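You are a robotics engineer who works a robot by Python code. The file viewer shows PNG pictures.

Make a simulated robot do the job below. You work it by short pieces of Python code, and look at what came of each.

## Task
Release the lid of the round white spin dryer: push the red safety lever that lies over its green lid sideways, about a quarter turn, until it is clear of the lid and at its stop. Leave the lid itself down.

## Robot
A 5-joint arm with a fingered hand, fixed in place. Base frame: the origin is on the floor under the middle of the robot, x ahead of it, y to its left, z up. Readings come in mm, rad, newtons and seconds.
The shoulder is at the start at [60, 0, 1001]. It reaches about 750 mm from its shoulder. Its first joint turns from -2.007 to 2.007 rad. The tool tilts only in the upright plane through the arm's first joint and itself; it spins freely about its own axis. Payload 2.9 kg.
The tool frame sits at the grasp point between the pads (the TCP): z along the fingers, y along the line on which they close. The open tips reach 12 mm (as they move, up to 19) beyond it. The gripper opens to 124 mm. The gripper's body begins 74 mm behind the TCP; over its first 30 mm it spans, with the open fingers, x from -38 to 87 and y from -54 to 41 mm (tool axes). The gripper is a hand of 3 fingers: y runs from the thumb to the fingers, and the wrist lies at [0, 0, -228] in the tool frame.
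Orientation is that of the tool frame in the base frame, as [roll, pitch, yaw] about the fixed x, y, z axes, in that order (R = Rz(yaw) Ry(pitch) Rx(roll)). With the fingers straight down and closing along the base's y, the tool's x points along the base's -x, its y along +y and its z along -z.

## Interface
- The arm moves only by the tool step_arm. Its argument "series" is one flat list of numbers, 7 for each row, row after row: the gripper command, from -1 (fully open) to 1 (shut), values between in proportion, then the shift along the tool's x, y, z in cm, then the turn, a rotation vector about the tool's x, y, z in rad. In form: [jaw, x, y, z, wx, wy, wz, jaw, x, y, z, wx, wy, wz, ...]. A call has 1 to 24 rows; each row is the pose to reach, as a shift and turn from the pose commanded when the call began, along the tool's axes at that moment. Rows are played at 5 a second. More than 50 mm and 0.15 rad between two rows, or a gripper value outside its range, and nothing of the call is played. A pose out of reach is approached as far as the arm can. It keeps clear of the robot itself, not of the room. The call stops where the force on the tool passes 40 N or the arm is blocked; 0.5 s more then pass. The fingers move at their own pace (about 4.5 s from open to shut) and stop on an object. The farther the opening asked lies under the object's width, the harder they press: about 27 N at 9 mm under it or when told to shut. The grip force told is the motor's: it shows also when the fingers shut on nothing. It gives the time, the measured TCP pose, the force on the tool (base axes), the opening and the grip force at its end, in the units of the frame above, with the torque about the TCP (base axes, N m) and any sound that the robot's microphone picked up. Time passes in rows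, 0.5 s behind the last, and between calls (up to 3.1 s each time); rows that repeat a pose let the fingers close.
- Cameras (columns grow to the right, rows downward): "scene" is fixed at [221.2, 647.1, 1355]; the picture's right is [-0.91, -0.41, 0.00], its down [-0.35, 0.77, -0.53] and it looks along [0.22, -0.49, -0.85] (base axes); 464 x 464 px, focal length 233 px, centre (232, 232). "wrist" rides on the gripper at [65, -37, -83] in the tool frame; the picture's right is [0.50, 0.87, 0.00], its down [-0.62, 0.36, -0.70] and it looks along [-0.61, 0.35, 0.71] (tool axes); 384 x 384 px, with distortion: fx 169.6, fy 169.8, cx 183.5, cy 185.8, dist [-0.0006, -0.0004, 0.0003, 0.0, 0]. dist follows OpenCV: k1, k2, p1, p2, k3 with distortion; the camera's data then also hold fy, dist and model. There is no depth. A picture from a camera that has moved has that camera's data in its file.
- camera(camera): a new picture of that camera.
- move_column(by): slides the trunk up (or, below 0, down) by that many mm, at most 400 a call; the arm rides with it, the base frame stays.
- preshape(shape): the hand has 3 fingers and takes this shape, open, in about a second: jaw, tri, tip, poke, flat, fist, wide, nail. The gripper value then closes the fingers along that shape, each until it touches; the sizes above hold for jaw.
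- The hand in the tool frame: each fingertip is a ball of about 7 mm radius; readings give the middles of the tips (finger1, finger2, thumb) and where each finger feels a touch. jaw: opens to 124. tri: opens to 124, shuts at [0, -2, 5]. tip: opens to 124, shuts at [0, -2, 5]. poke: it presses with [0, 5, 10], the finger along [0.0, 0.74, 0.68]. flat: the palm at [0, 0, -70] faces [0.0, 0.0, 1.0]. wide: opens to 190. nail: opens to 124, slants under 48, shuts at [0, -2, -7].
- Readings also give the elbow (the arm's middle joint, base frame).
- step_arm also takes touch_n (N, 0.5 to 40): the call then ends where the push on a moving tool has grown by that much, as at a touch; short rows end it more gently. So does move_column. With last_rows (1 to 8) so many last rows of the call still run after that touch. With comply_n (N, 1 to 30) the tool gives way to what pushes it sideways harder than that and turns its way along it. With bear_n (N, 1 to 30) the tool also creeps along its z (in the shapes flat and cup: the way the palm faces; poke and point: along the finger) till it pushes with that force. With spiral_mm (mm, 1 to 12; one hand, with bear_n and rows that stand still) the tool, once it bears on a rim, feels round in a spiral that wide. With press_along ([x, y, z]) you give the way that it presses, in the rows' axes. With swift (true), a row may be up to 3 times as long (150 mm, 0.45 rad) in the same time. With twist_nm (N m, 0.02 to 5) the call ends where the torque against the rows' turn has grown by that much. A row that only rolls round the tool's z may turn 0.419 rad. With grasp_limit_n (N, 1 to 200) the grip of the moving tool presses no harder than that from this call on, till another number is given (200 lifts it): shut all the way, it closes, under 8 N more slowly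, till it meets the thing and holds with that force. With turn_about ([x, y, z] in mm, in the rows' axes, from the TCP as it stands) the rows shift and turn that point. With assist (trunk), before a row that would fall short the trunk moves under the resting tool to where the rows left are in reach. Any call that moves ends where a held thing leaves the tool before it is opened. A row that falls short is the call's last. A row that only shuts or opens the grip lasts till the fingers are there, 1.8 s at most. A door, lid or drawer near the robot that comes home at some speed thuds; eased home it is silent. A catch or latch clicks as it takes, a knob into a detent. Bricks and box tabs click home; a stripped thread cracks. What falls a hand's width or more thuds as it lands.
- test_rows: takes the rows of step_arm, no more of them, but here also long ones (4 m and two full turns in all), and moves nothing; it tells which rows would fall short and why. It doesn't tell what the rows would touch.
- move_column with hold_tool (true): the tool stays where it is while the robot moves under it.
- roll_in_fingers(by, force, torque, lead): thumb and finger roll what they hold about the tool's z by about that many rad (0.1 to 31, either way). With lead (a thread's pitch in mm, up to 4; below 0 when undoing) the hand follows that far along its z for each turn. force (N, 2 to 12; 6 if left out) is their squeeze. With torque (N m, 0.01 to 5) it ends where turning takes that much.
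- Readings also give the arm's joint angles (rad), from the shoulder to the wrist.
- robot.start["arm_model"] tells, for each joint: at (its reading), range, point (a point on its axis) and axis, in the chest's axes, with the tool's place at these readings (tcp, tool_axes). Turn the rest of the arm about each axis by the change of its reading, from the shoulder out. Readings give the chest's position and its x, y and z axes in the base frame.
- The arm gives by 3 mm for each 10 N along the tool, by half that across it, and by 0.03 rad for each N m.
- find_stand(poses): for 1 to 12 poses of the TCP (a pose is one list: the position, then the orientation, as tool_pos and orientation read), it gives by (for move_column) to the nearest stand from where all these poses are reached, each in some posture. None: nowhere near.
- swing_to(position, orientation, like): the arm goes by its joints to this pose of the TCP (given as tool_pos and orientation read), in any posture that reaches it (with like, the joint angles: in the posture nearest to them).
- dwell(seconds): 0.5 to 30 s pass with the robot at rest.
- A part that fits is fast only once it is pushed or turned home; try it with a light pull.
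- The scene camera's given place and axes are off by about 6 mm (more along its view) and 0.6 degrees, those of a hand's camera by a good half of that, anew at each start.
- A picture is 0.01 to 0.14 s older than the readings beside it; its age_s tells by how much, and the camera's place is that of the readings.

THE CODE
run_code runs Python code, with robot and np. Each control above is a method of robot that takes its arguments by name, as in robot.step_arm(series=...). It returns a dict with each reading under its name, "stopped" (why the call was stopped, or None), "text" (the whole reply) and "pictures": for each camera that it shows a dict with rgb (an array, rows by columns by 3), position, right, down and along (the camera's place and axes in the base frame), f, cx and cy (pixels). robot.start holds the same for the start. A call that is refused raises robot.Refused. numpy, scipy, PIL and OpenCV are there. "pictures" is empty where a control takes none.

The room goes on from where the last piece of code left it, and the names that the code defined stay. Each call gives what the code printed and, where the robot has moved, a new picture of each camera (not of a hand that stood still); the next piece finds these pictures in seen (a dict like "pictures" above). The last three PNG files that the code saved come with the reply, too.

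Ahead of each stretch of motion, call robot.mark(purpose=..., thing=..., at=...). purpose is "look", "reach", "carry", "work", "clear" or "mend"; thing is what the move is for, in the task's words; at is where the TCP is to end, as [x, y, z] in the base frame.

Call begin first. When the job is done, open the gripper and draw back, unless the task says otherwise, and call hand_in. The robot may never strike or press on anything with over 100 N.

Request:
begin()

```text
The code runs in /workdir/runs/start0.
clock: 0.0
tool_pos: [372.9, 95.0, 890.5]
orientation: [-3.141, 0.001, 3.141]
wrist_force: [-1.3, -0.4, -0.1]
wrist_torque: [0.01, 0.0, -0.03]
gripper_width: 123.7
grasp_force: 0.1
shape: jaw
fingertips: [[59.3, 34.7, 5.0], [-58.9, 33.3, 5.4], [0.0, -68.4, 5.4]]
joint angles: [-0.288, 0.401, 0.0, 1.97, 0.0, 0.77, -1.281]
elbow: [197.1, 40.7, 1260.4]
trunk travel left (down, up): [-542.0, 448.0]
chest position: [0.1, 0.4, 1001.2]
chest axes: [[1.0, -0.0004, -0.0004], [0.0004, 1.0, -0.0015], [0.0004, 0.0015, 1.0]]
at 0 s; pictures: scene, wrist
```

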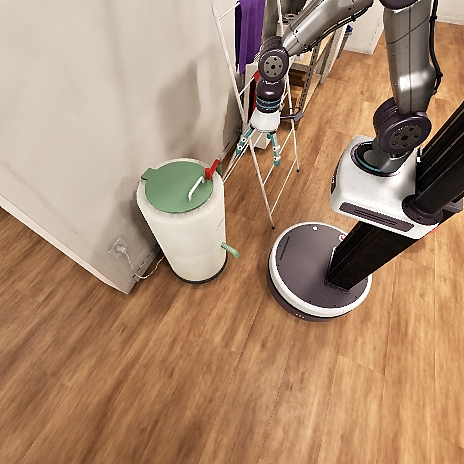

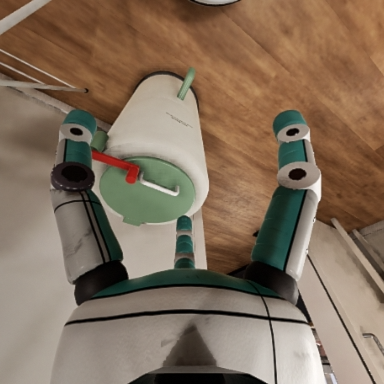

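```python
from PIL import Image
import cv2
s=robot.start
print(s.keys())
print(s['arm_model'])
for k,p in s['pictures'].items():
    print(k,{a:b for a,b in p.items() if a!='rgb'})
def crop(p,box,name,scale=6):
    im=Image.fromarray(p['rgb']).crop(box)
    im=im.resize((im.width*scale,im.height*scale),Image.BICUBIC); im.save(name)
crop(s['pictures']['scene'],(125,130,255,260),'a.png',8)
crop(s['pictures']['wrist'],(70,110,220,240),'b.png',7)
```

```text
dict_keys(['stopped', 'text', 'clock', 'tool_pos', 'orientation', 'wrist_force', 'wrist_torque', 'gripper_width', 'grasp_force', 'shape', 'fingertips', 'joint angles', 'elbow', 'trunk travel left (down, up)', 'chest position', 'chest axes', 'pictures', 'arm_model'])
{'at': [-0.28868, 0.40055, 0.0, 1.971, 0.0, 0.76986, -1.28177], 'range': [[-1.95477, 1.95477], [-0.31416, 2.70526], [0.0, 0.0], [0.03491, 2.56563], [0.0, 0.0], [-2.00713, 2.00713], [-3.00197, 3.00197]], 'point': [[59.7, -1.3, -99.9], [59.6, -1.5, 0.1], [92.5, 8.2, 81.3], [198.4, 39.4, 257.9], [269.4, 60.5, 229.0], [372.1, 91.2, 118.6], [372.2, 91.3, 48.6]], 'axis': [[0.0004, 0.0015, -1.0], [-0.2847, 0.9586, 0.0013], [0.0, 0.0, 0.0], [-0.2847, 0.9586, 0.0013], [0.0, 0.0, 0.0], [-0.2847, 0.9586, 0.0013], [0.0005, 0.0015, -1.0]], 'slides': [False, False, False, False, False, False, False], 'tcp': [372.2, 91.5, -109.6], 'tool_axes': [[-1.0, 0.0004, -0.0004], [0.0004, 1.0, 0.0015], [0.0005, 0.0015, -1.0]]}
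scene {'position': array([ 221.2,  647.1, 1355. ]), 'right': array([-0.9122, -0.4098,  0.    ]), 'down': array([-0.3464,  0.771 , -0.5344]), 'along': array([ 0.219 , -0.4874, -0.8453]), 'f': 233.3, 'cx': 232.0, 'cy': 232.0, 'age_s': 0.04}
wrist {'position': array([308.5,  56.5, 974.4]), 'right': array([-4.998e-01,  8.662e-01, -4.000e-04]), 'down': array([0.6184, 0.3572, 0.7001]), 'along': array([ 0.6065,  0.3497, -0.714 ]), 'f': 169.6, 'cx': 183.5, 'cy': 185.8, 'fy': 169.8, 'dist': array([-0.0006, -0.0004,  0.0003,  0.    ,  0.    ]), 'model': 'radial', 'age_s': 0.04}
at 0 s; pictures: a.png, b.png
```

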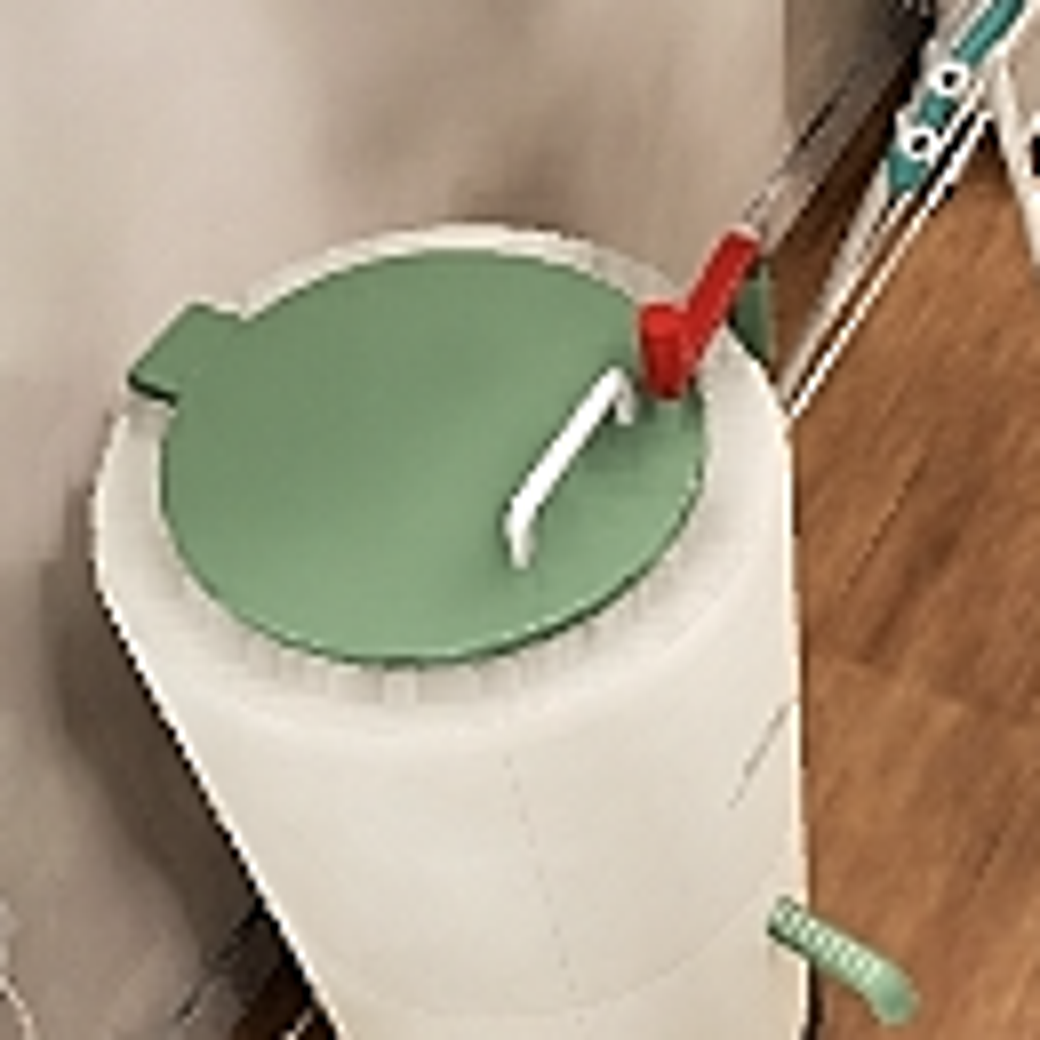

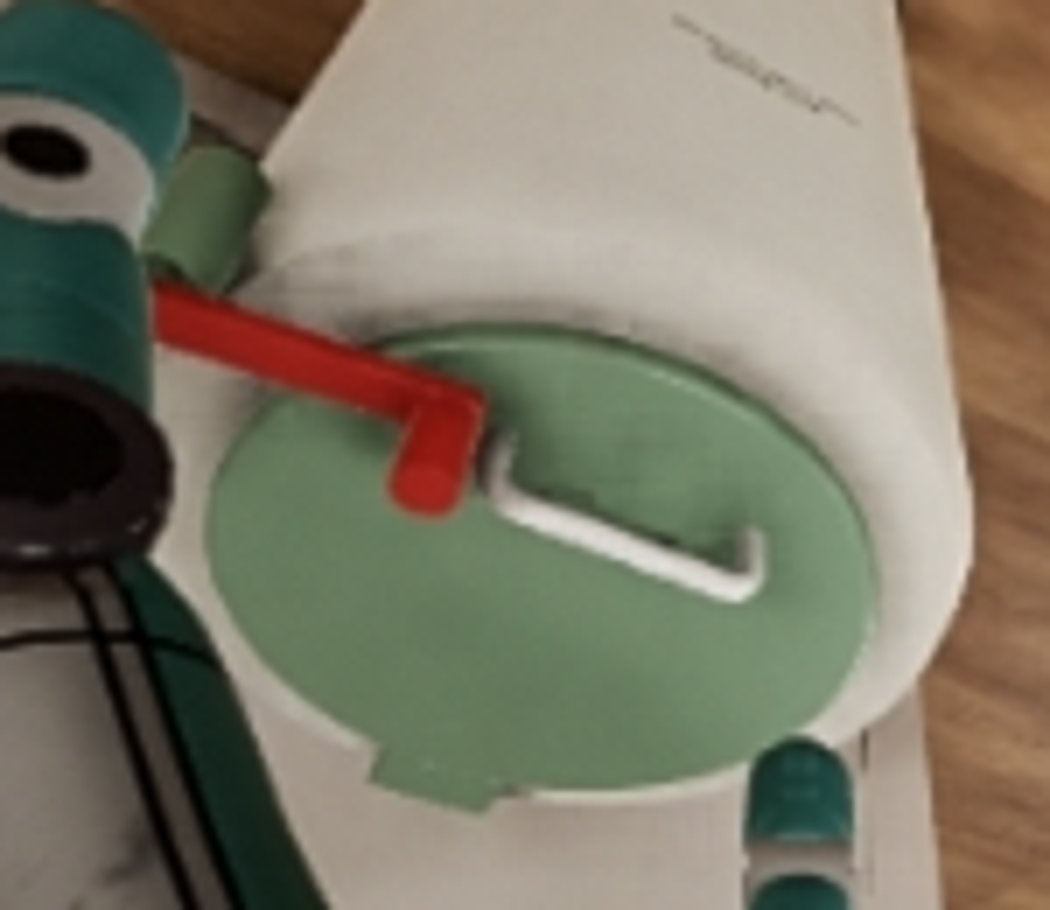

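```python
def ray(p,u,v):
    d=np.array(p['along'])+np.array(p['right'])*(u-p['cx'])/p['f']+np.array(p['down'])*(v-p['cy'])/p.get('fy',p['f'])
    return np.array(p['position'],float),d/np.linalg.norm(d)
def tri(*rs):
    A=np.zeros((3,3));b=np.zeros(3)
    for o,d in rs:
        M=np.eye(3)-np.outer(d,d);A+=M;b+=M@o
    x=np.linalg.solve(A,b)
    return x.round(1),[round(float(np.linalg.norm(np.cross(x-o,d))),1) for o,d in rs]
def atz(r,z):
    o,d=r;return (o+d*(z-o[2])/d[2]).round(1)
def proj(p,X):
    d=np.array(X,float)-p['position'];z=d@p['along']
    return np.array([p['cx']+p['f']*(d@p['right'])/z,p['cy']+p.get('fy',p['f'])*(d@p['down'])/z])
S0=s['pictures']['scene'];W0=s['pictures']['wrist']
rs=lambda x,y:ray(S0,125+x/8-.5,130+y/8-.5)
rw=lambda x,y:ray(W0,70+x/7-.5,110+y/7-.5)
print('knob top',tri(rs(660,320),rw(425,487)))
print('handle end near knob top',tri(rs(620,375),rw(497,497)))
print('handle far top',tri(rs(515,520),rw(745,587)))
print('handle far foot',tri(rs(522,565),rw(748,530)))
print('handle near foot',tri(rs(627,420),rw(505,435)))
print('hinge c1',tri(rs(130,378),rw(487,812)))
print('hinge c2',tri(rs(197,303),rw(370,778)))
print('spout',tri(rs(778,912),ray(W0,181,97)))
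for z in (640,660,680,700):
    print(z,'pivot',atz(rs(742,240),z),'lever at wrist',atz(rw(160,320),z),atz(rw(400,395),z))
    P=np.array([atz(rs(*q),z)[:2] for q in [(160,470),(200,580),(400,660),(600,600),(705,450),(600,275),(450,250),(300,290)]])
    Q=np.array([atz(rw(*q),z)[:2] for q in [(210,530),(270,410),(520,335),(700,390),(850,530),(870,630),(700,775),(560,790),(300,705)]])
    for R in (P,Q):
        c=np.linalg.lstsq(np.c_[2*R,np.ones(len(R))],(R**2).sum(1),rcond=None)[0];print('  ',c[:2].round(1),np.sqrt(c[2]+c[0]**2+c[1]**2).round(1))
crop(S0,(185,140,245,200),'a.png',16)
crop(S0,(150,0,400,250),'b.png',4)
crop(W0,(0,0,384,384),'c.png',3)
```

```text
knob top (array([575. ,  75. , 724.5]), [12.9, 12.9])
handle end near knob top (array([586.4,  97.9, 705.4]), [12.6, 12.6])
handle far top (array([592.4, 190.4, 696. ]), [12.1, 12.1])
handle far foot (array([593.4, 191.4, 665.5]), [11.8, 11.8])
handle near foot (array([587.5,  95.8, 674.2]), [11.9, 11.9])
hinge c1 (array([833.3, 171.6, 664.6]), [15.9, 15.9])
hinge c2 (array([833.8, 113.2, 664.6]), [16.4, 16.4])
spout (array([491.4, 145.4, 338.7]), [11.5, 11.5])
640 pivot [625.8 -90.9 640. ] lever at wrist [612.6 -15.2 640. ] [603.4  63.9 640. ]
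   [703.9 110.1] 142.6
   [683.8 150.5] 136.1
660 pivot [614.4 -70.3 660. ] lever at wrist [594.4 -10.9 660. ] [585.7  63.4 660. ]
   [690.4 125.2] 138.7
   [661.3 144.8] 128.0
680 pivot [603.1 -49.6 680. ] lever at wrist [576.2  -6.6 680. ] [568.1  63.  680. ]
   [676.9 140.2] 134.7
   [638.9 139.2] 119.8
700 pivot [591.8 -29.  700. ] lever at wrist [558.   -2.4 700. ] [550.4  62.5 700. ]
   [663.4 155.2] 130.7
   [616.4 133.6] 111.7
at 0 s; pictures: a.png, b.png, c.png
```

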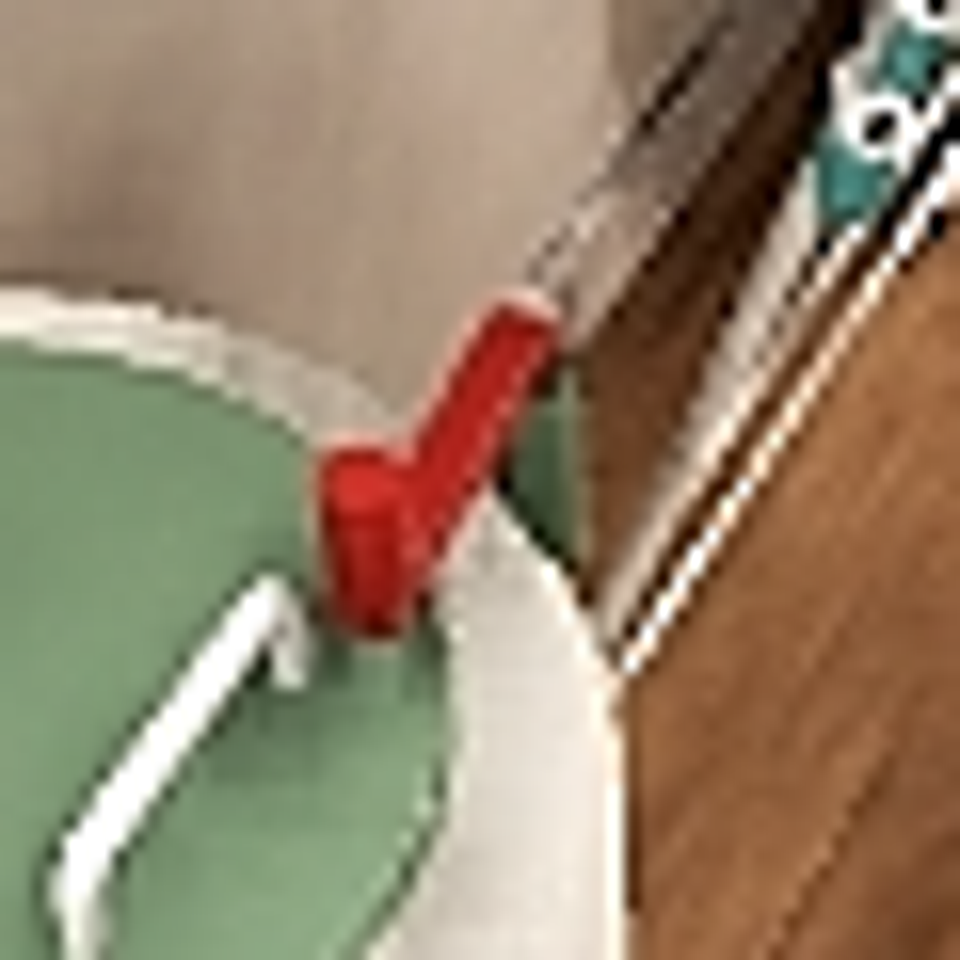

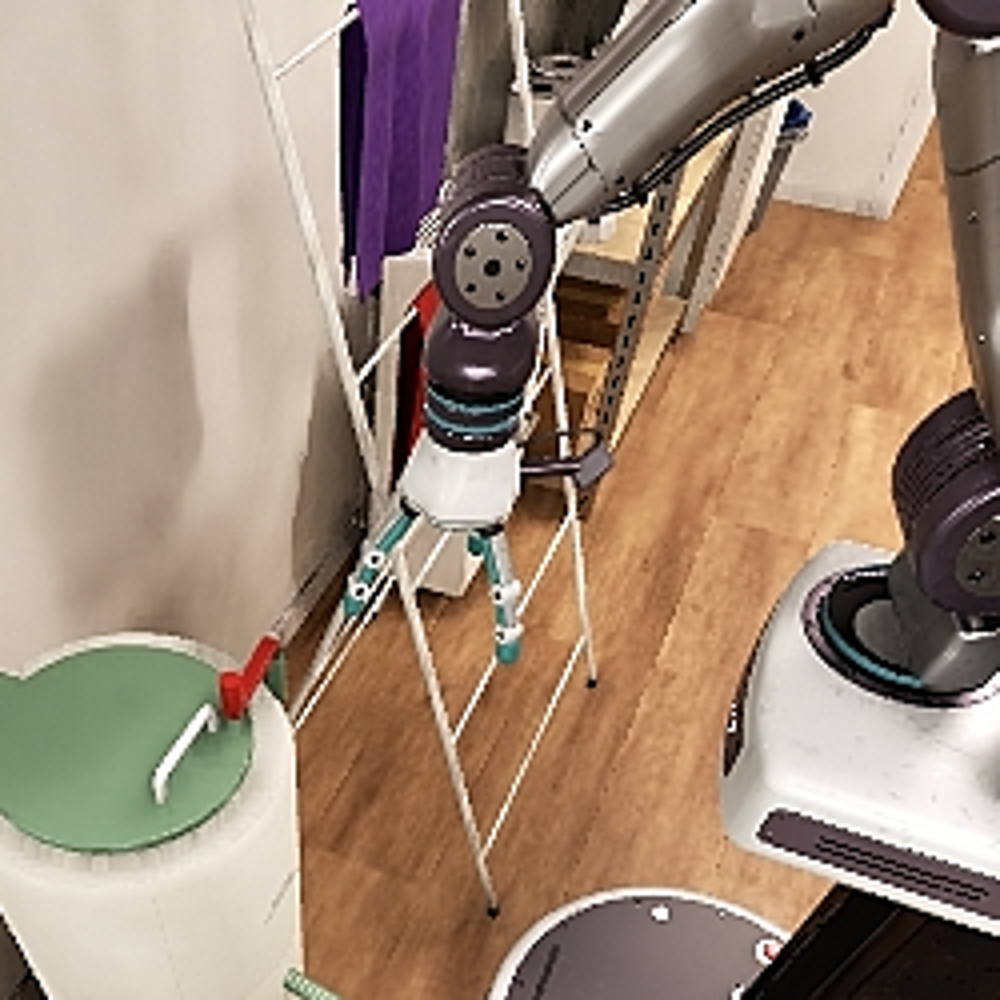

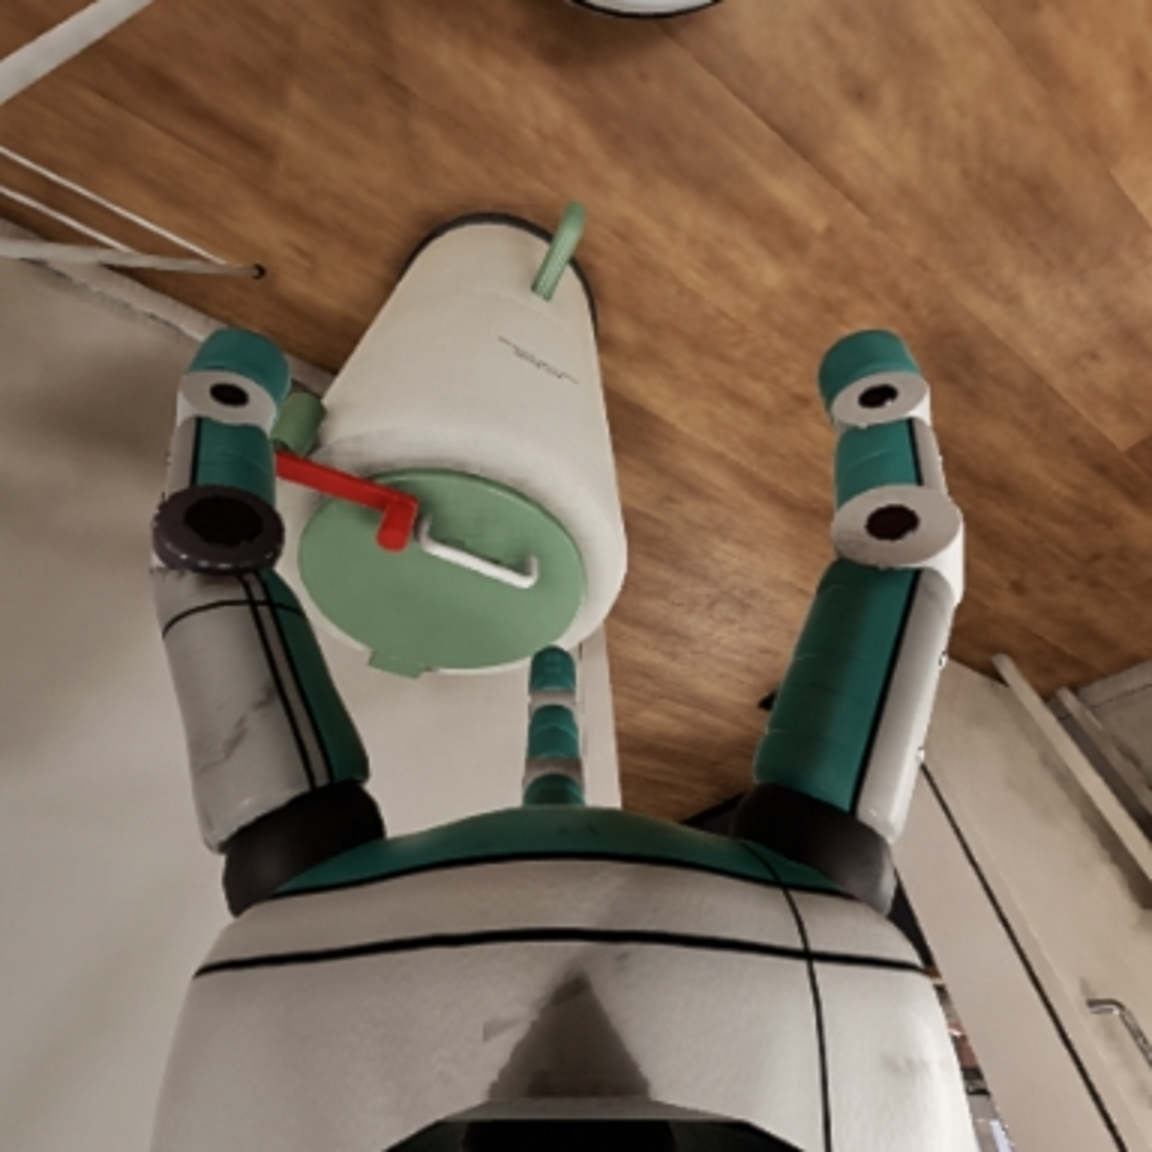

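```python
from scipy.spatial.transform import Rotation as Rot
from PIL import ImageDraw
def pose(r): return np.array(r['tool_pos'],float),Rot.from_euler('xyz',r['orientation']).as_matrix()
p0,R0=pose(s)
tips=[p0+R0@np.array(t) for t in s['fingertips']]
pts=tips+[p0+R0@np.array([0,0,-228.]),p0+R0@np.array([65,-37,-83.]),np.array(s['elbow']),np.array([60,0,1001.])]
def over(p,box,pts,name,scale=8):
    im=Image.fromarray(p['rgb']).crop(box);im=im.resize((im.width*scale,im.height*scale),Image.BICUBIC);d=ImageDraw.Draw(im)
    for X in pts:
        u,v=(proj(p,X)+.5-np.array(box[:2]))*scale
        d.ellipse([u-4,v-4,u+4,v+4],outline='yellow',width=2)
    im.save(name)
over(S0,(220,40,330,180),pts,'a.png',8)
over(W0,(40,80,340,280),tips,'b.png',4)
print(tips)
```

```text
[array([313.62562395, 129.73216591, 885.42013832]), array([431.8251134 , 128.26187749, 885.13916829]), array([372.86482007,  26.59682052, 885.14054113])]
at 0 s; pictures: a.png, b.png
```

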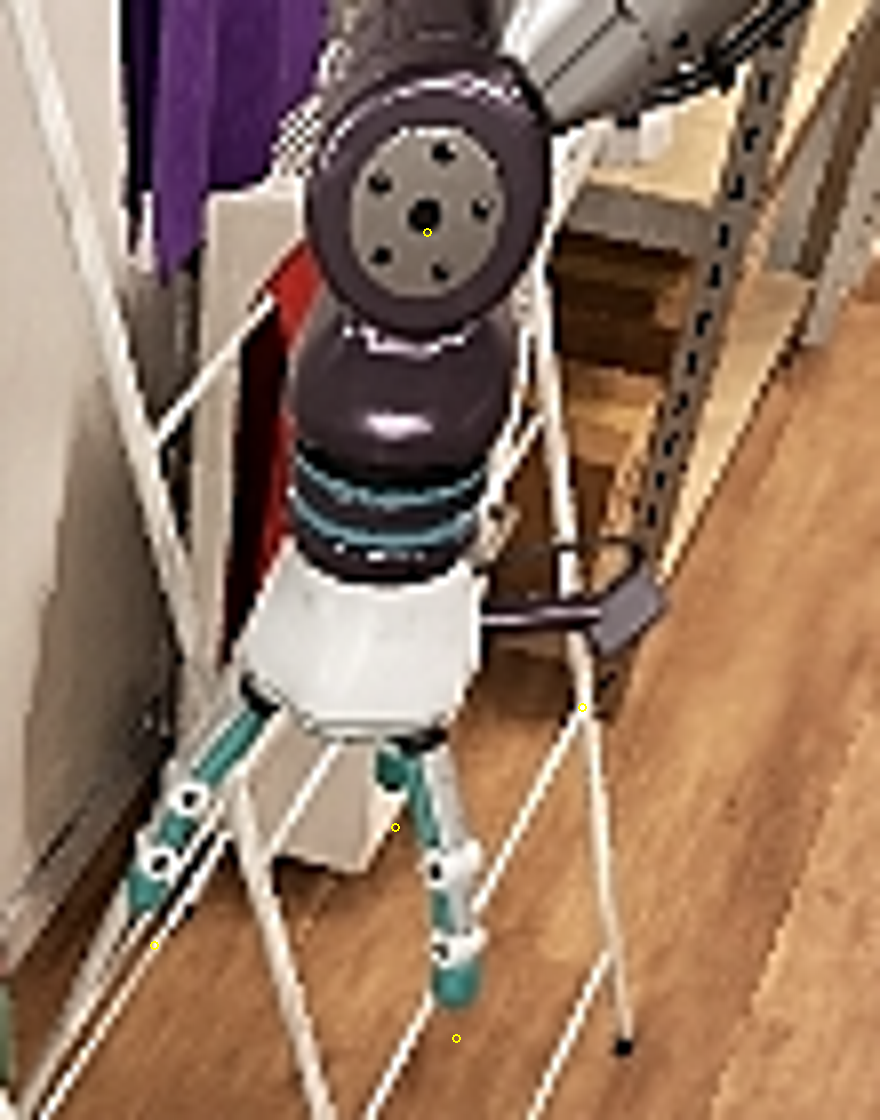

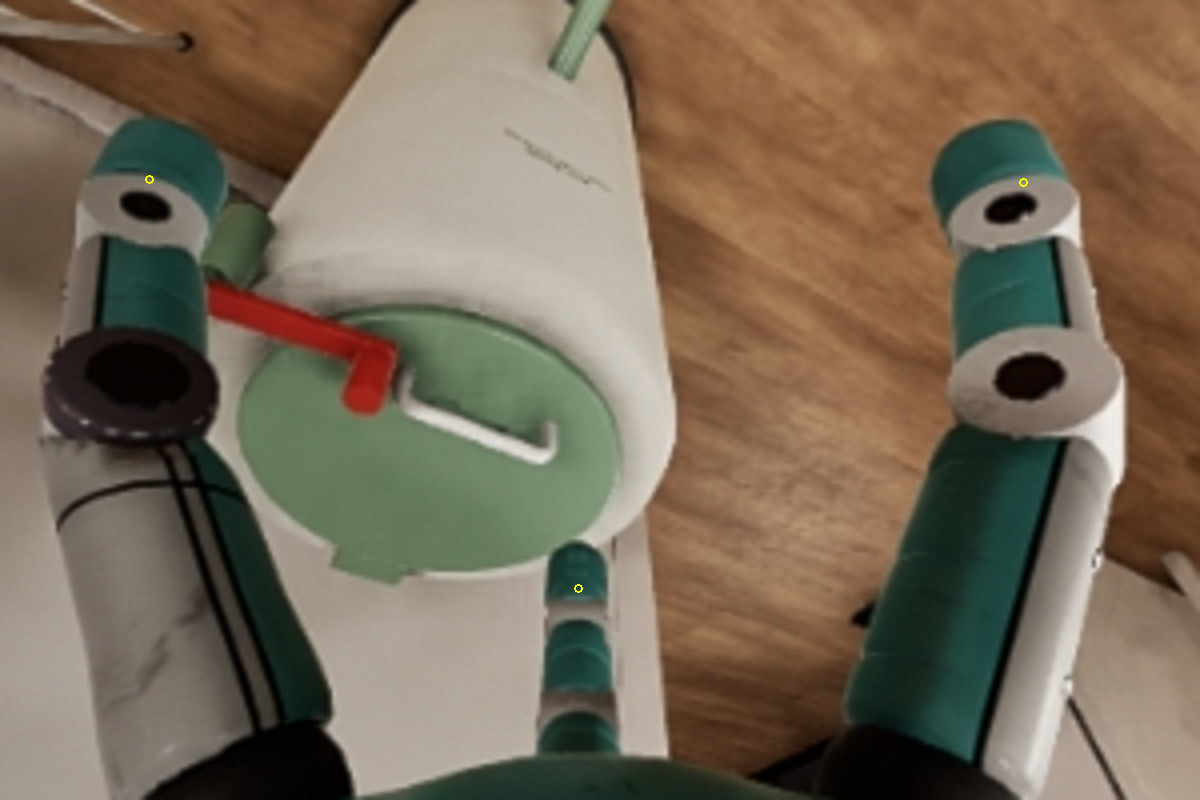

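```python
from scipy.optimize import least_squares
def corr(p,dp,dr,Rt=None):
    q=dict(p)
    if Rt is not None: dp=Rt@dp;dr=Rt@dr
    M=Rot.from_rotvec(dr).as_matrix()
    q['position']=p['position']+dp
    for k in('right','down','along'):q[k]=M@p[k]
    return q
cS=lambda x,y:np.array([125+x/8-.5,130+y/8-.5]);cW=lambda x,y:np.array([70+x/7-.5,110+y/7-.5])
tipS=[np.array([220+x/8-.5,40+y/8-.5]) for x,y in[(455,985),(148,890),(393,772)]]
tipW=[np.array([40+x/4-.5,80+y/4-.5]) for x,y in[(997,175),(578,572),(160,173)]]
pairs={'knob':((660,320),(425,487)),'hn':((620,375),(497,497)),'hf':((515,520),(745,587)),'hff':((522,565),(748,530)),'hnf':((627,420),(505,435)),'h1':((130,378),(487,812)),'h2':((197,303),(370,778))}
names=list(pairs)
X0=np.array([tri(rs(*a),rw(*b))[0] for a,b in pairs.values()])
def res(x):
    S=corr(S0,x[:3],x[3:6]);W=corr(W0,x[6:9],x[9:12],R0);X=x[12:].reshape(-1,3)
    r=[x[:3]/6,x[3:6]/.0105,x[6:9]/3,x[9:12]/.006]
    for t,a,b in zip(tips,tipS,tipW): r+=[(proj(S,t)-a)/.7,(proj(W,t)-b)/2.]
    for Xi,(a,b) in zip(X,pairs.values()): r+=[(proj(S,Xi)-cS(*a))/.6,(proj(W,Xi)-cW(*b))/.6]
    return np.concatenate(r)
o=least_squares(res,np.r_[np.zeros(12),X0.ravel()],x_scale='jac');x=o.x
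print(o.cost,x[:3].round(1),np.degrees(x[3:6]).round(2),x[6:9].round(1),np.degrees(x[9:12]).round(2))
for n,X in zip(names,x[12:].reshape(-1,3)):print(n,X.round(1))
S=corr(S0,x[:3],x[3:6]);W=corr(W0,x[6:9],x[9:12],R0)
for z in (640,650,660,670,680):
    print(z,'pivot end',atz(ray(S,*cS(742,240)),z),'bar',atz(ray(W,*cW(160,320)),z),atz(ray(W,*cW(400,395)),z))
    P=np.array([atz(ray(S,*cS(*q)),z)[:2] for q in [(160,470),(200,580),(400,660),(600,600),(705,450),(600,275),(450,250),(300,290)]])
    Q=np.array([atz(ray(W,*cW(*q)),z)[:2] for q in [(210,530),(270,410),(520,335),(700,390),(850,530),(870,630),(700,775),(560,790),(300,705)]])
    for R in (P,Q):
        c=np.linalg.lstsq(np.c_[2*R,np.ones(len(R))],(R**2).sum(1),rcond=None)[0];print('  ',c[:2].round(1),np.sqrt(c[2]+c[0]**2+c[1]**2).round(1))
print('rack feet',atz(ray(S,273,227.5),0),atz(ray(S,298,170.5),0),atz(ray(W,86,90),0))
```

```text
4.3472110101023524 [-1.4  2.5 -5.6] [0.81 0.81 0.13] [ 1.6  0.3 -4.1] [-0.04 -0.21  0.1 ]
knob [577.2  79.6 709.6]
hn [588.5 103.3 690.5]
hf [593.2 198.4 683.3]
hff [594.6 199.4 651.6]
hnf [590.4 100.9 657.7]
h1 [833.3 178.7 653.5]
h2 [833.8 119.6 652.9]
640 pivot end [604.1 -55.8 640. ] bar [616.8 -16.3 640. ] [607.6  64.  640. ]
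   [680.3 138.9] 137.3
   [690.1 152. ] 138.7
650 pivot end [598.7 -45.8 650. ] bar [607.7 -14.1 650. ] [598.8  63.8 650. ]
   [673.9 146.1] 135.4
   [678.8 149.2] 134.6
660 pivot end [593.3 -35.9 660. ] bar [598.5 -12.  660. ] [589.9  63.6 660. ]
   [667.3 153.3] 133.4
   [667.4 146.4] 130.5
670 pivot end [587.8 -25.9 670. ] bar [589.4  -9.8 670. ] [581.   63.4 670. ]
   [660.8 160.5] 131.5
   [656.1 143.6] 126.4
680 pivot end [582.4 -16.  680. ] bar [580.2  -7.6 680. ] [572.1  63.2 680. ]
   [654.3 167.7] 129.6
   [644.8 140.8] 122.3
rack feet [ 307.5 -249.5    0. ] [ 302.8 -850.4    0. ] [ 791.7 -252.5    0. ]
at 0 s; pictures: none, as the robot has not moved
```

```python
xb=x.copy()
def Rdown(deg): return Rot.from_euler('z',deg,degrees=True).as_matrix()@np.diag([-1.,1,-1])
cmd=[p0.copy(),R0.copy()]
def jaw(w): return float(np.clip(1-2*w/124,-1,1))
def rows(wps):
    out=[]
    for w,p,R in wps:
        out+=[jaw(w),*(cmd[1].T@(np.array(p)-cmd[0])/10),*Rot.from_matrix(cmd[1].T@R).as_rotvec()]
    return [float(v) for v in out]
def ease(n): 
    t=np.arange(1,n+1)/n;return t*t*(3-2*t)
goal=np.array([577,80,762.])
wps=[]
for t in ease(12):
    p=p0+(goal-p0)*np.array([t,t,0.5*t+0.5*t*t])
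    wps.append((48,p,Rdown(-25*t)))
print(robot.test_rows(series=rows(wps))['text'])
robot.mark(purpose='reach',thing='red safety lever',at=goal.tolist())
r1=robot.step_arm(series=rows(wps));print(r1['text'])
cmd=[goal.copy(),Rdown(-25)]
```

```text
every row is in reach
fingertips at the last pose, as now bent (base frame): [[537.0, 134.0, 758.0], [644.0, 84.0, 758.0], [547.0, 16.0, 758.0]]
clock: 5.5
tool_pos: [576.0, 79.0, 763.5]
orientation: [-3.138, -0.002, 2.709]
wrist_force: [-0.2, -1.4, 0.6]
wrist_torque: [0.03, -0.03, -0.02]
gripper_width: 47.4
grasp_force: 0.0
shape: jaw
fingertips: [[25.8, 14.3, 4.5], [-26.3, 15.8, 5.2], [0.2, -31.6, 5.0]]
joint angles: [-0.148, 1.396, 0.0, 0.443, 0.0, 1.304, -0.99]
elbow: [351.4, 43.4, 1018.3]
joints allow a turn about the tool's z of: [3.84, -1.92]
trunk travel left (down, up): [-542.0, 448.0]
chest position: [1.1, 2.2, 1001.5]
chest axes: [[1.0, 0.0, -0.0014], [0.0, 1.0, -0.0014], [0.0014, 0.0014, 1.0]]
at 6 s; pictures: scene, wrist
```

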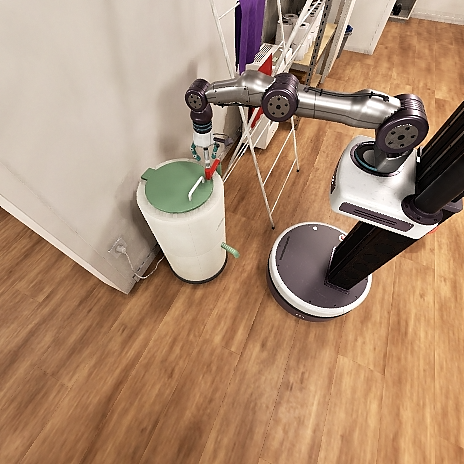

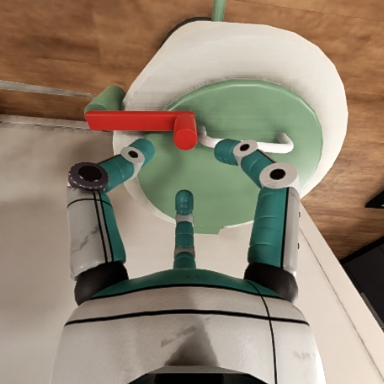

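```python
S1=seen['scene'];W1=seen['wrist'];p1,R1=pose(r1)
tips1=[p1+R1@np.array(t) for t in r1['fingertips']]
S=corr(S1,xb[:3],xb[3:6]);W=corr(W1,xb[6:9],xb[9:12],R1)
Xs=list(xb[12:].reshape(-1,3))
over(W,(70,70,230,220),tips1+Xs,'a.png',7)
over(S,(170,120,240,210),tips1+Xs,'b.png',12)
over(W,(170,70,350,250),tips1+Xs,'c.png',6)
print({a:b for a,b in W1.items() if a!='rgb'})
```

```text
{'position': array([500.7,  70.4, 845.4]), 'right': array([-0.0904,  0.9959, -0.0012]), 'down': array([0.7117, 0.0654, 0.6994]), 'along': array([ 0.6966,  0.0623, -0.7148]), 'f': 169.6, 'cx': 183.5, 'cy': 185.8, 'fy': 169.8, 'dist': array([-0.0006, -0.0004,  0.0003,  0.    ,  0.    ]), 'model': 'radial', 'age_s': 0.044}
at 6 s; pictures: a.png, b.png, c.png
```

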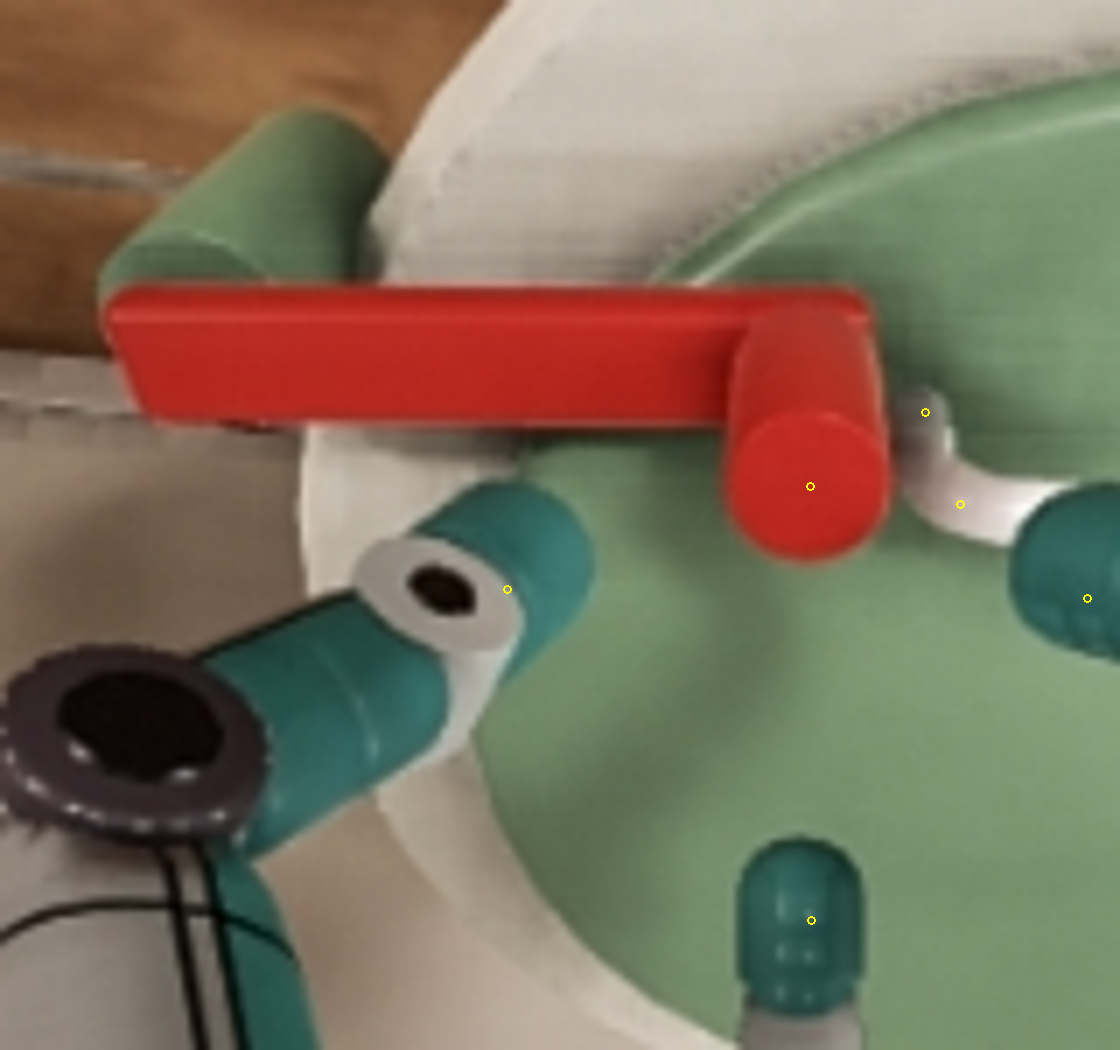

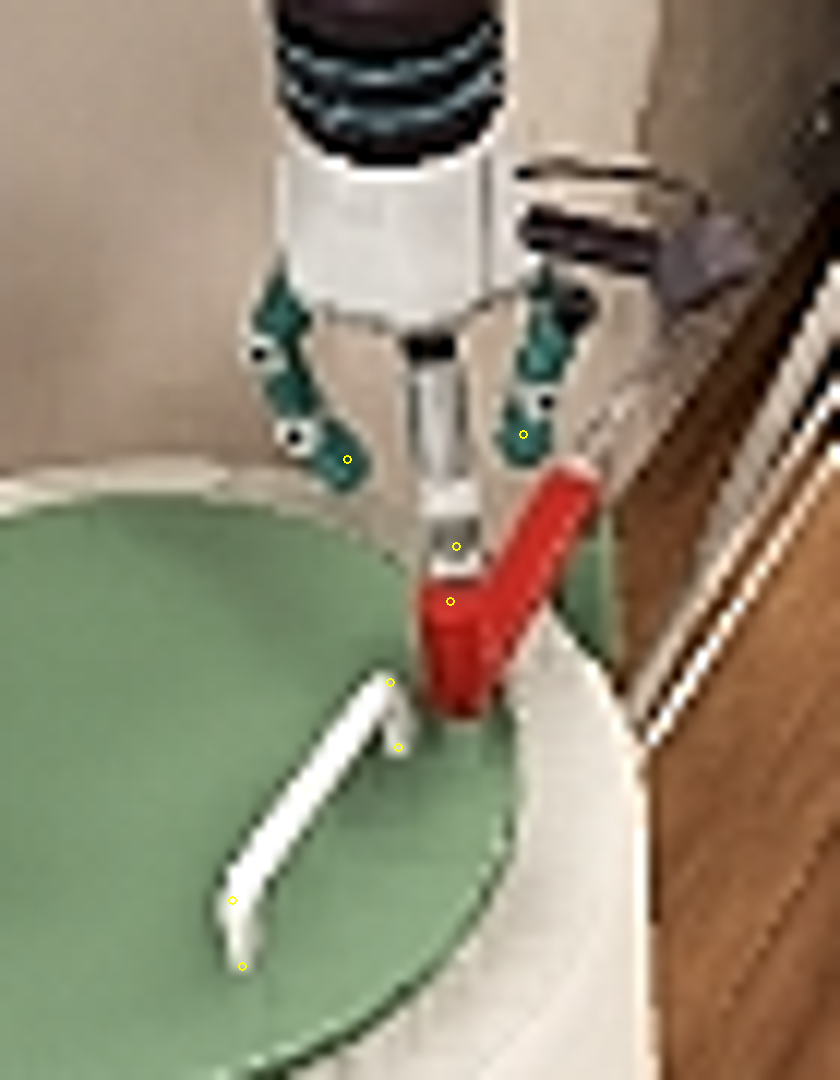

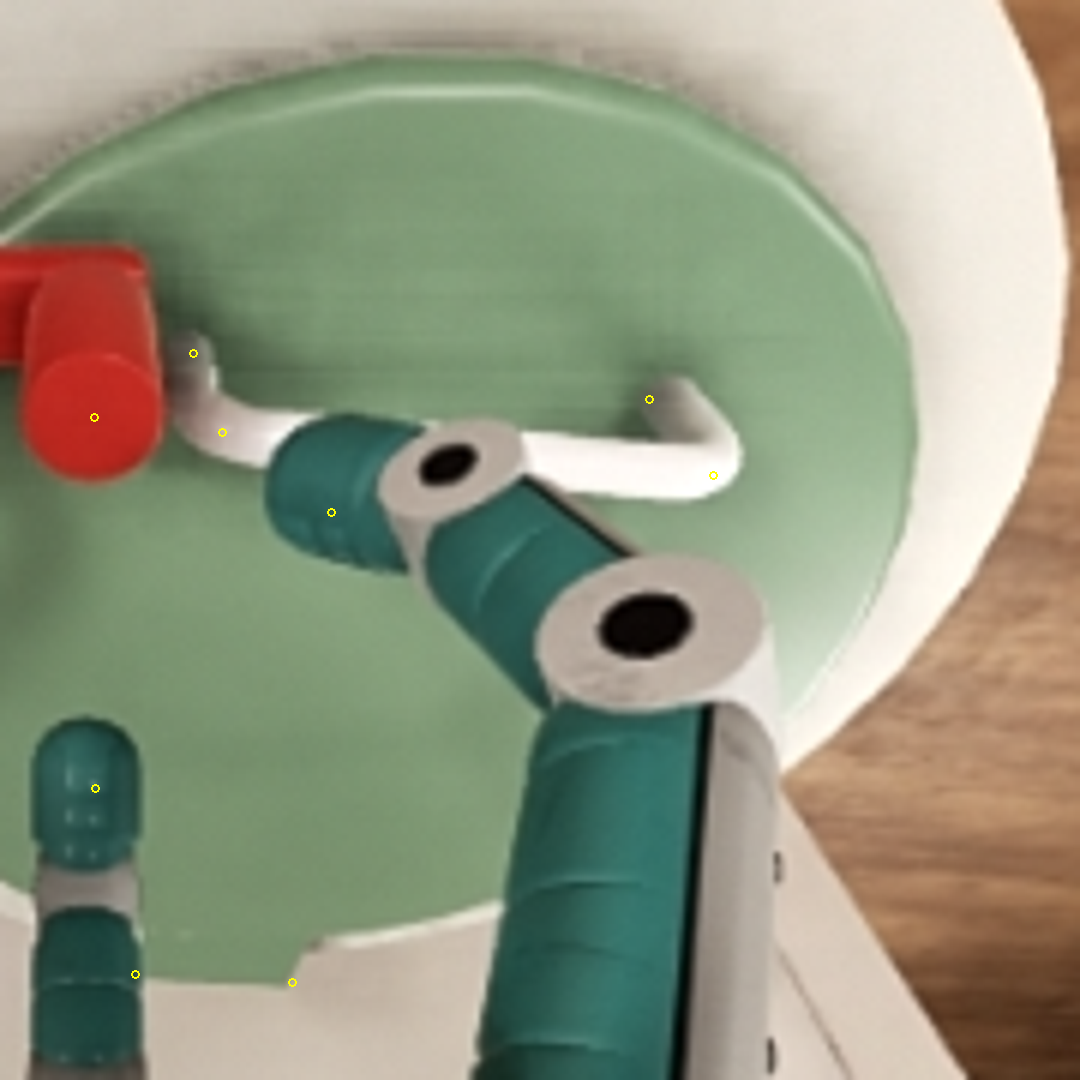

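```python
c1=lambda x,y:ray(W,70+x/7-.5,70+y/7-.5)
Wc0=corr(W0,xb[6:9],xb[9:12],R0)
print('knob',tri(c1(806,487),ray(Wc0,*cW(425,487)),ray(S,*cS(660,320))),atz(c1(724,487),710),atz(c1(888,487),710))
s1=lambda x,y:ray(S,170+x/12-.5,120+y/12-.5)
print('end corners',tri(c1(108,318),s1(600,482)),tri(c1(152,421),s1(555,462)))
for z in(670,675,680):
    print(z,[atz(c1(*q),z)[:2] for q in[(108,318),(152,421),(870,312),(720,427),(806,303)]])
def circ(R):
    c=np.linalg.lstsq(np.c_[2*R,np.ones(len(R))],(R**2).sum(1),rcond=None)[0];return c[:2].round(1),np.sqrt(c[2]+c[0]**2+c[1]**2).round(1)
for z in(650,655,660,665):
    print(z,circ(np.array([atz(c1(*q),z)[:2] for q in[(101,305),(106,272),(135,243),(175,231),(220,242),(268,280)]])))
```

```text
knob (array([577.4,  79.3, 709.4]), [0.3, 0.4, 0.3]) [578.   68.4 710. ] [576.   89.6 710. ]
end corners (array([576.5, -22.5, 676.7]), [1.1, 1.1]) (array([589.1, -16.4, 684.9]), [0.2, 0.2])
670 [array([580.7, -26.2]), array([597.1, -24.3]), array([569.6,  88. ]), array([589.9,  66.4]), array([569.1,  78.4])]
675 [array([578.5, -23.4]), array([594.3, -21.7]), array([567.6,  87.6]), array([587.4,  66.6]), array([567.2,  78.2])]
680 [array([576.2, -20.7]), array([591.6, -19. ]), array([565.7,  87.1]), array([584.8,  66.7]), array([565.2,  78. ])]
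650 (array([591. , -21.5]), np.float64(16.2))
655 (array([588.7, -19.1]), np.float64(15.8))
660 (array([586.4, -16.8]), np.float64(15.3))
665 (array([584.1, -14.5]), np.float64(15.0))
at 6 s; pictures: none, as the robot has not moved
```

```python
K=np.array([577.4,79.3]);PV=np.array([585.5,-15.5]);RAD=np.linalg.norm(K-PV);TH0=np.degrees(np.arctan2(*(K-PV)[::-1]))
e=lambda a:np.array([np.cos(np.radians(a)),np.sin(np.radians(a))])
Z=701.;OP=36
def arc(d):
    yaw=-25+0.87*d
    xy=PV+RAD*e(TH0+d)-18*e(TH0+d+90)-(OP/2+7)*e(yaw+30)
    return (OP,np.r_[xy,Z],Rdown(yaw))
g2=np.r_[K+[.5,.5],Z]
down=[(48 if t<.5 else OP,cmd[0]+(g2-cmd[0])*t,Rdown(-25)) for t in ease(6)]
t=robot.test_rows(series=rows(down+[arc(d) for d in range(0,106,7)]));print(t['text'])
if 'every row is in reach' in t['text']:
    robot.mark(purpose='reach',thing='red safety lever',at=g2.tolist())
    r2=robot.step_arm(series=rows(down));print(r2['text']);cmd=[g2.copy(),Rdown(-25)]
```

```text
would fall short: row 6 (row 6: the arm is stretched; short by 5.0 mm and 0.0 rad; another posture of the arm reaches the last pose; with assist the robot looks for a place from which the rows are in reach)
fingertips at the last pose, as now bent (base frame): [[468.0, -75.0, 697.0], [489.0, -28.0, 697.0], [521.0, -70.0, 697.0]]
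at 8 s; pictures: scene, wrist
```

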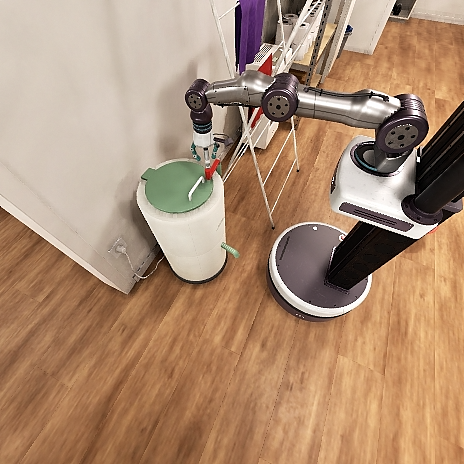

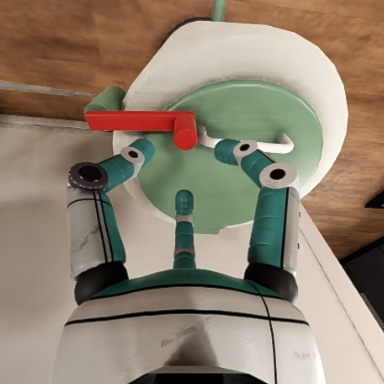

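```python
robot.mark(purpose='reach',thing='red safety lever',at=[577,80,701])
r2=robot.move_column(by=-62);print(r2['text'])
cmd=[goal+[0,0,-62],Rdown(-25)]
```

```text
clock: 9.6
tool_pos: [576.4, 77.6, 699.3]
orientation: [-3.138, -0.002, 2.709]
wrist_force: [-0.8, -0.2, -0.3]
wrist_torque: [0.02, -0.01, -0.01]
gripper_width: 47.4
grasp_force: 0.0
shape: jaw
fingertips: [[25.8, 14.3, 4.5], [-26.3, 15.8, 5.2], [0.2, -31.6, 5.0]]
joint angles: [-0.148, 1.395, 0.0, 0.456, 0.0, 1.293, -0.99]
elbow: [350.4, 43.1, 958.8]
trunk travel left (down, up): [-480.0, 510.0]
chest position: [1.3, 1.9, 940.0]
chest axes: [[1.0, 0.0, -0.0014], [0.0, 1.0, -0.0014], [0.0014, 0.0014, 1.0]]
at 10 s; pictures: scene, wrist
```

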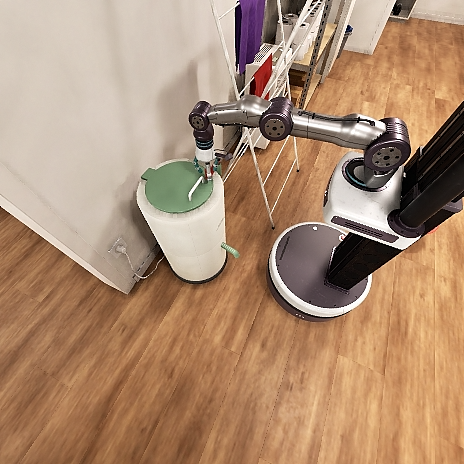

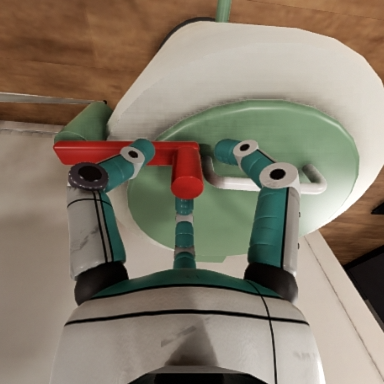

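```python
cmd=[np.array([576.7,78.5,699.6]),Rdown(-25)]
OP=48;Z=700.
wps=[arc(d) for d in np.linspace(0,100,21)]
t=robot.test_rows(series=rows(wps));print(t['text'])
if 'every row is in reach' in t['text']:
    robot.mark(purpose='work',thing='red safety lever',at=arc(90)[1].round(1).tolist())
    r3=robot.step_arm(series=rows(wps),touch_n=12);print(r3['stopped']);print(r3['text'])
```

```text
every row is in reach
fingertips at the last pose, as now bent (base frame): [[464.0, -70.0, 696.0], [489.0, -24.0, 696.0], [517.0, -69.0, 696.0]]
stopped in row 21: the force on the tool changed by as much as was asked; the commanded pose now lies on the row's line, as far along as the tool got
clock: 19.8
tool_pos: [488.9, -43.3, 703.0]
orientation: [3.138, -0.006, -2.111]
wrist_force: [-0.7, 14.5, -0.5]
wrist_torque: [0.12, 0.0, 0.06]
gripper_width: 53.2
grasp_force: 0.1
shape: jaw
fingertips: [[25.8, 14.3, 4.5], [-35.6, 20.5, 6.3], [0.2, -31.6, 5.0]]
touch: [-, [-33.9, 18.3, 5.8], -]
joint angles: [0.105, 0.96, 0.0, 1.482, 0.0, 0.707, -2.707]
elbow: [320.7, -28.5, 1081.4]
joints allow a turn about the tool's z of: [5.585, -0.175]
trunk travel left (down, up): [-482.0, 508.0]
chest position: [1.4, 3.8, 941.3]
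chest axes: [[1.0, 0.0003, -0.0009], [-0.0003, 1.0, -0.0032], [0.0009, 0.0032, 1.0]]
stopped in row 21: the force on the tool changed by as much as was asked; the commanded pose now lies on the row's line, as far along as the tool got
at 20 s; pictures: scene, wrist
```

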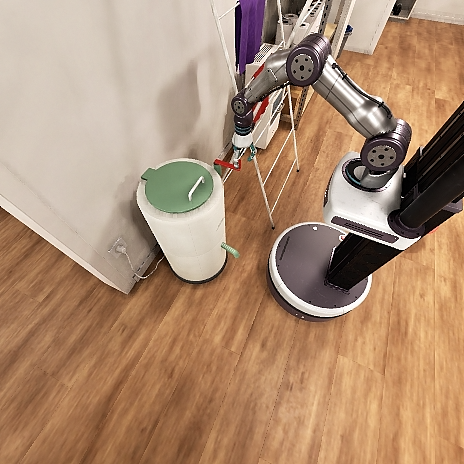

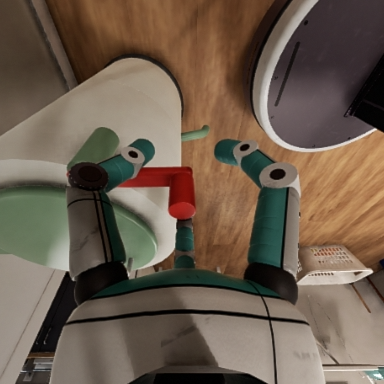

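```python
p3,R3=pose(r3);W3=corr(seen['wrist'],xb[6:9],xb[9:12],R3);S3=corr(seen['scene'],xb[:3],xb[3:6])
k=atz(ray(W3,181.5,210.5),709.5);print(k,np.degrees(np.arctan2(*(k[:2]-PV)[::-1]))%360-TH0)
a=atz(ray(W3,125,186.5),676);b=atz(ray(W3,168,186),676);print(a,b,np.degrees(np.arctan2(*(b-a)[1::-1]))%360-TH0)
pts=[np.r_[PV+RAD*e(TH0+90),709.5],np.r_[PV,676]]
over(W3,(70,110,250,260),pts,'a.png',6);over(S3,(130,120,270,230),pts+Xs[1:],'b.png',8)
```

```text
[489.2 -13.1 709.5] 83.6886992294641
[542.6  -7.1 676. ] [502.2  -6.8 676. ] 84.69088001476743
at 20 s; pictures: a.png, b.png
```

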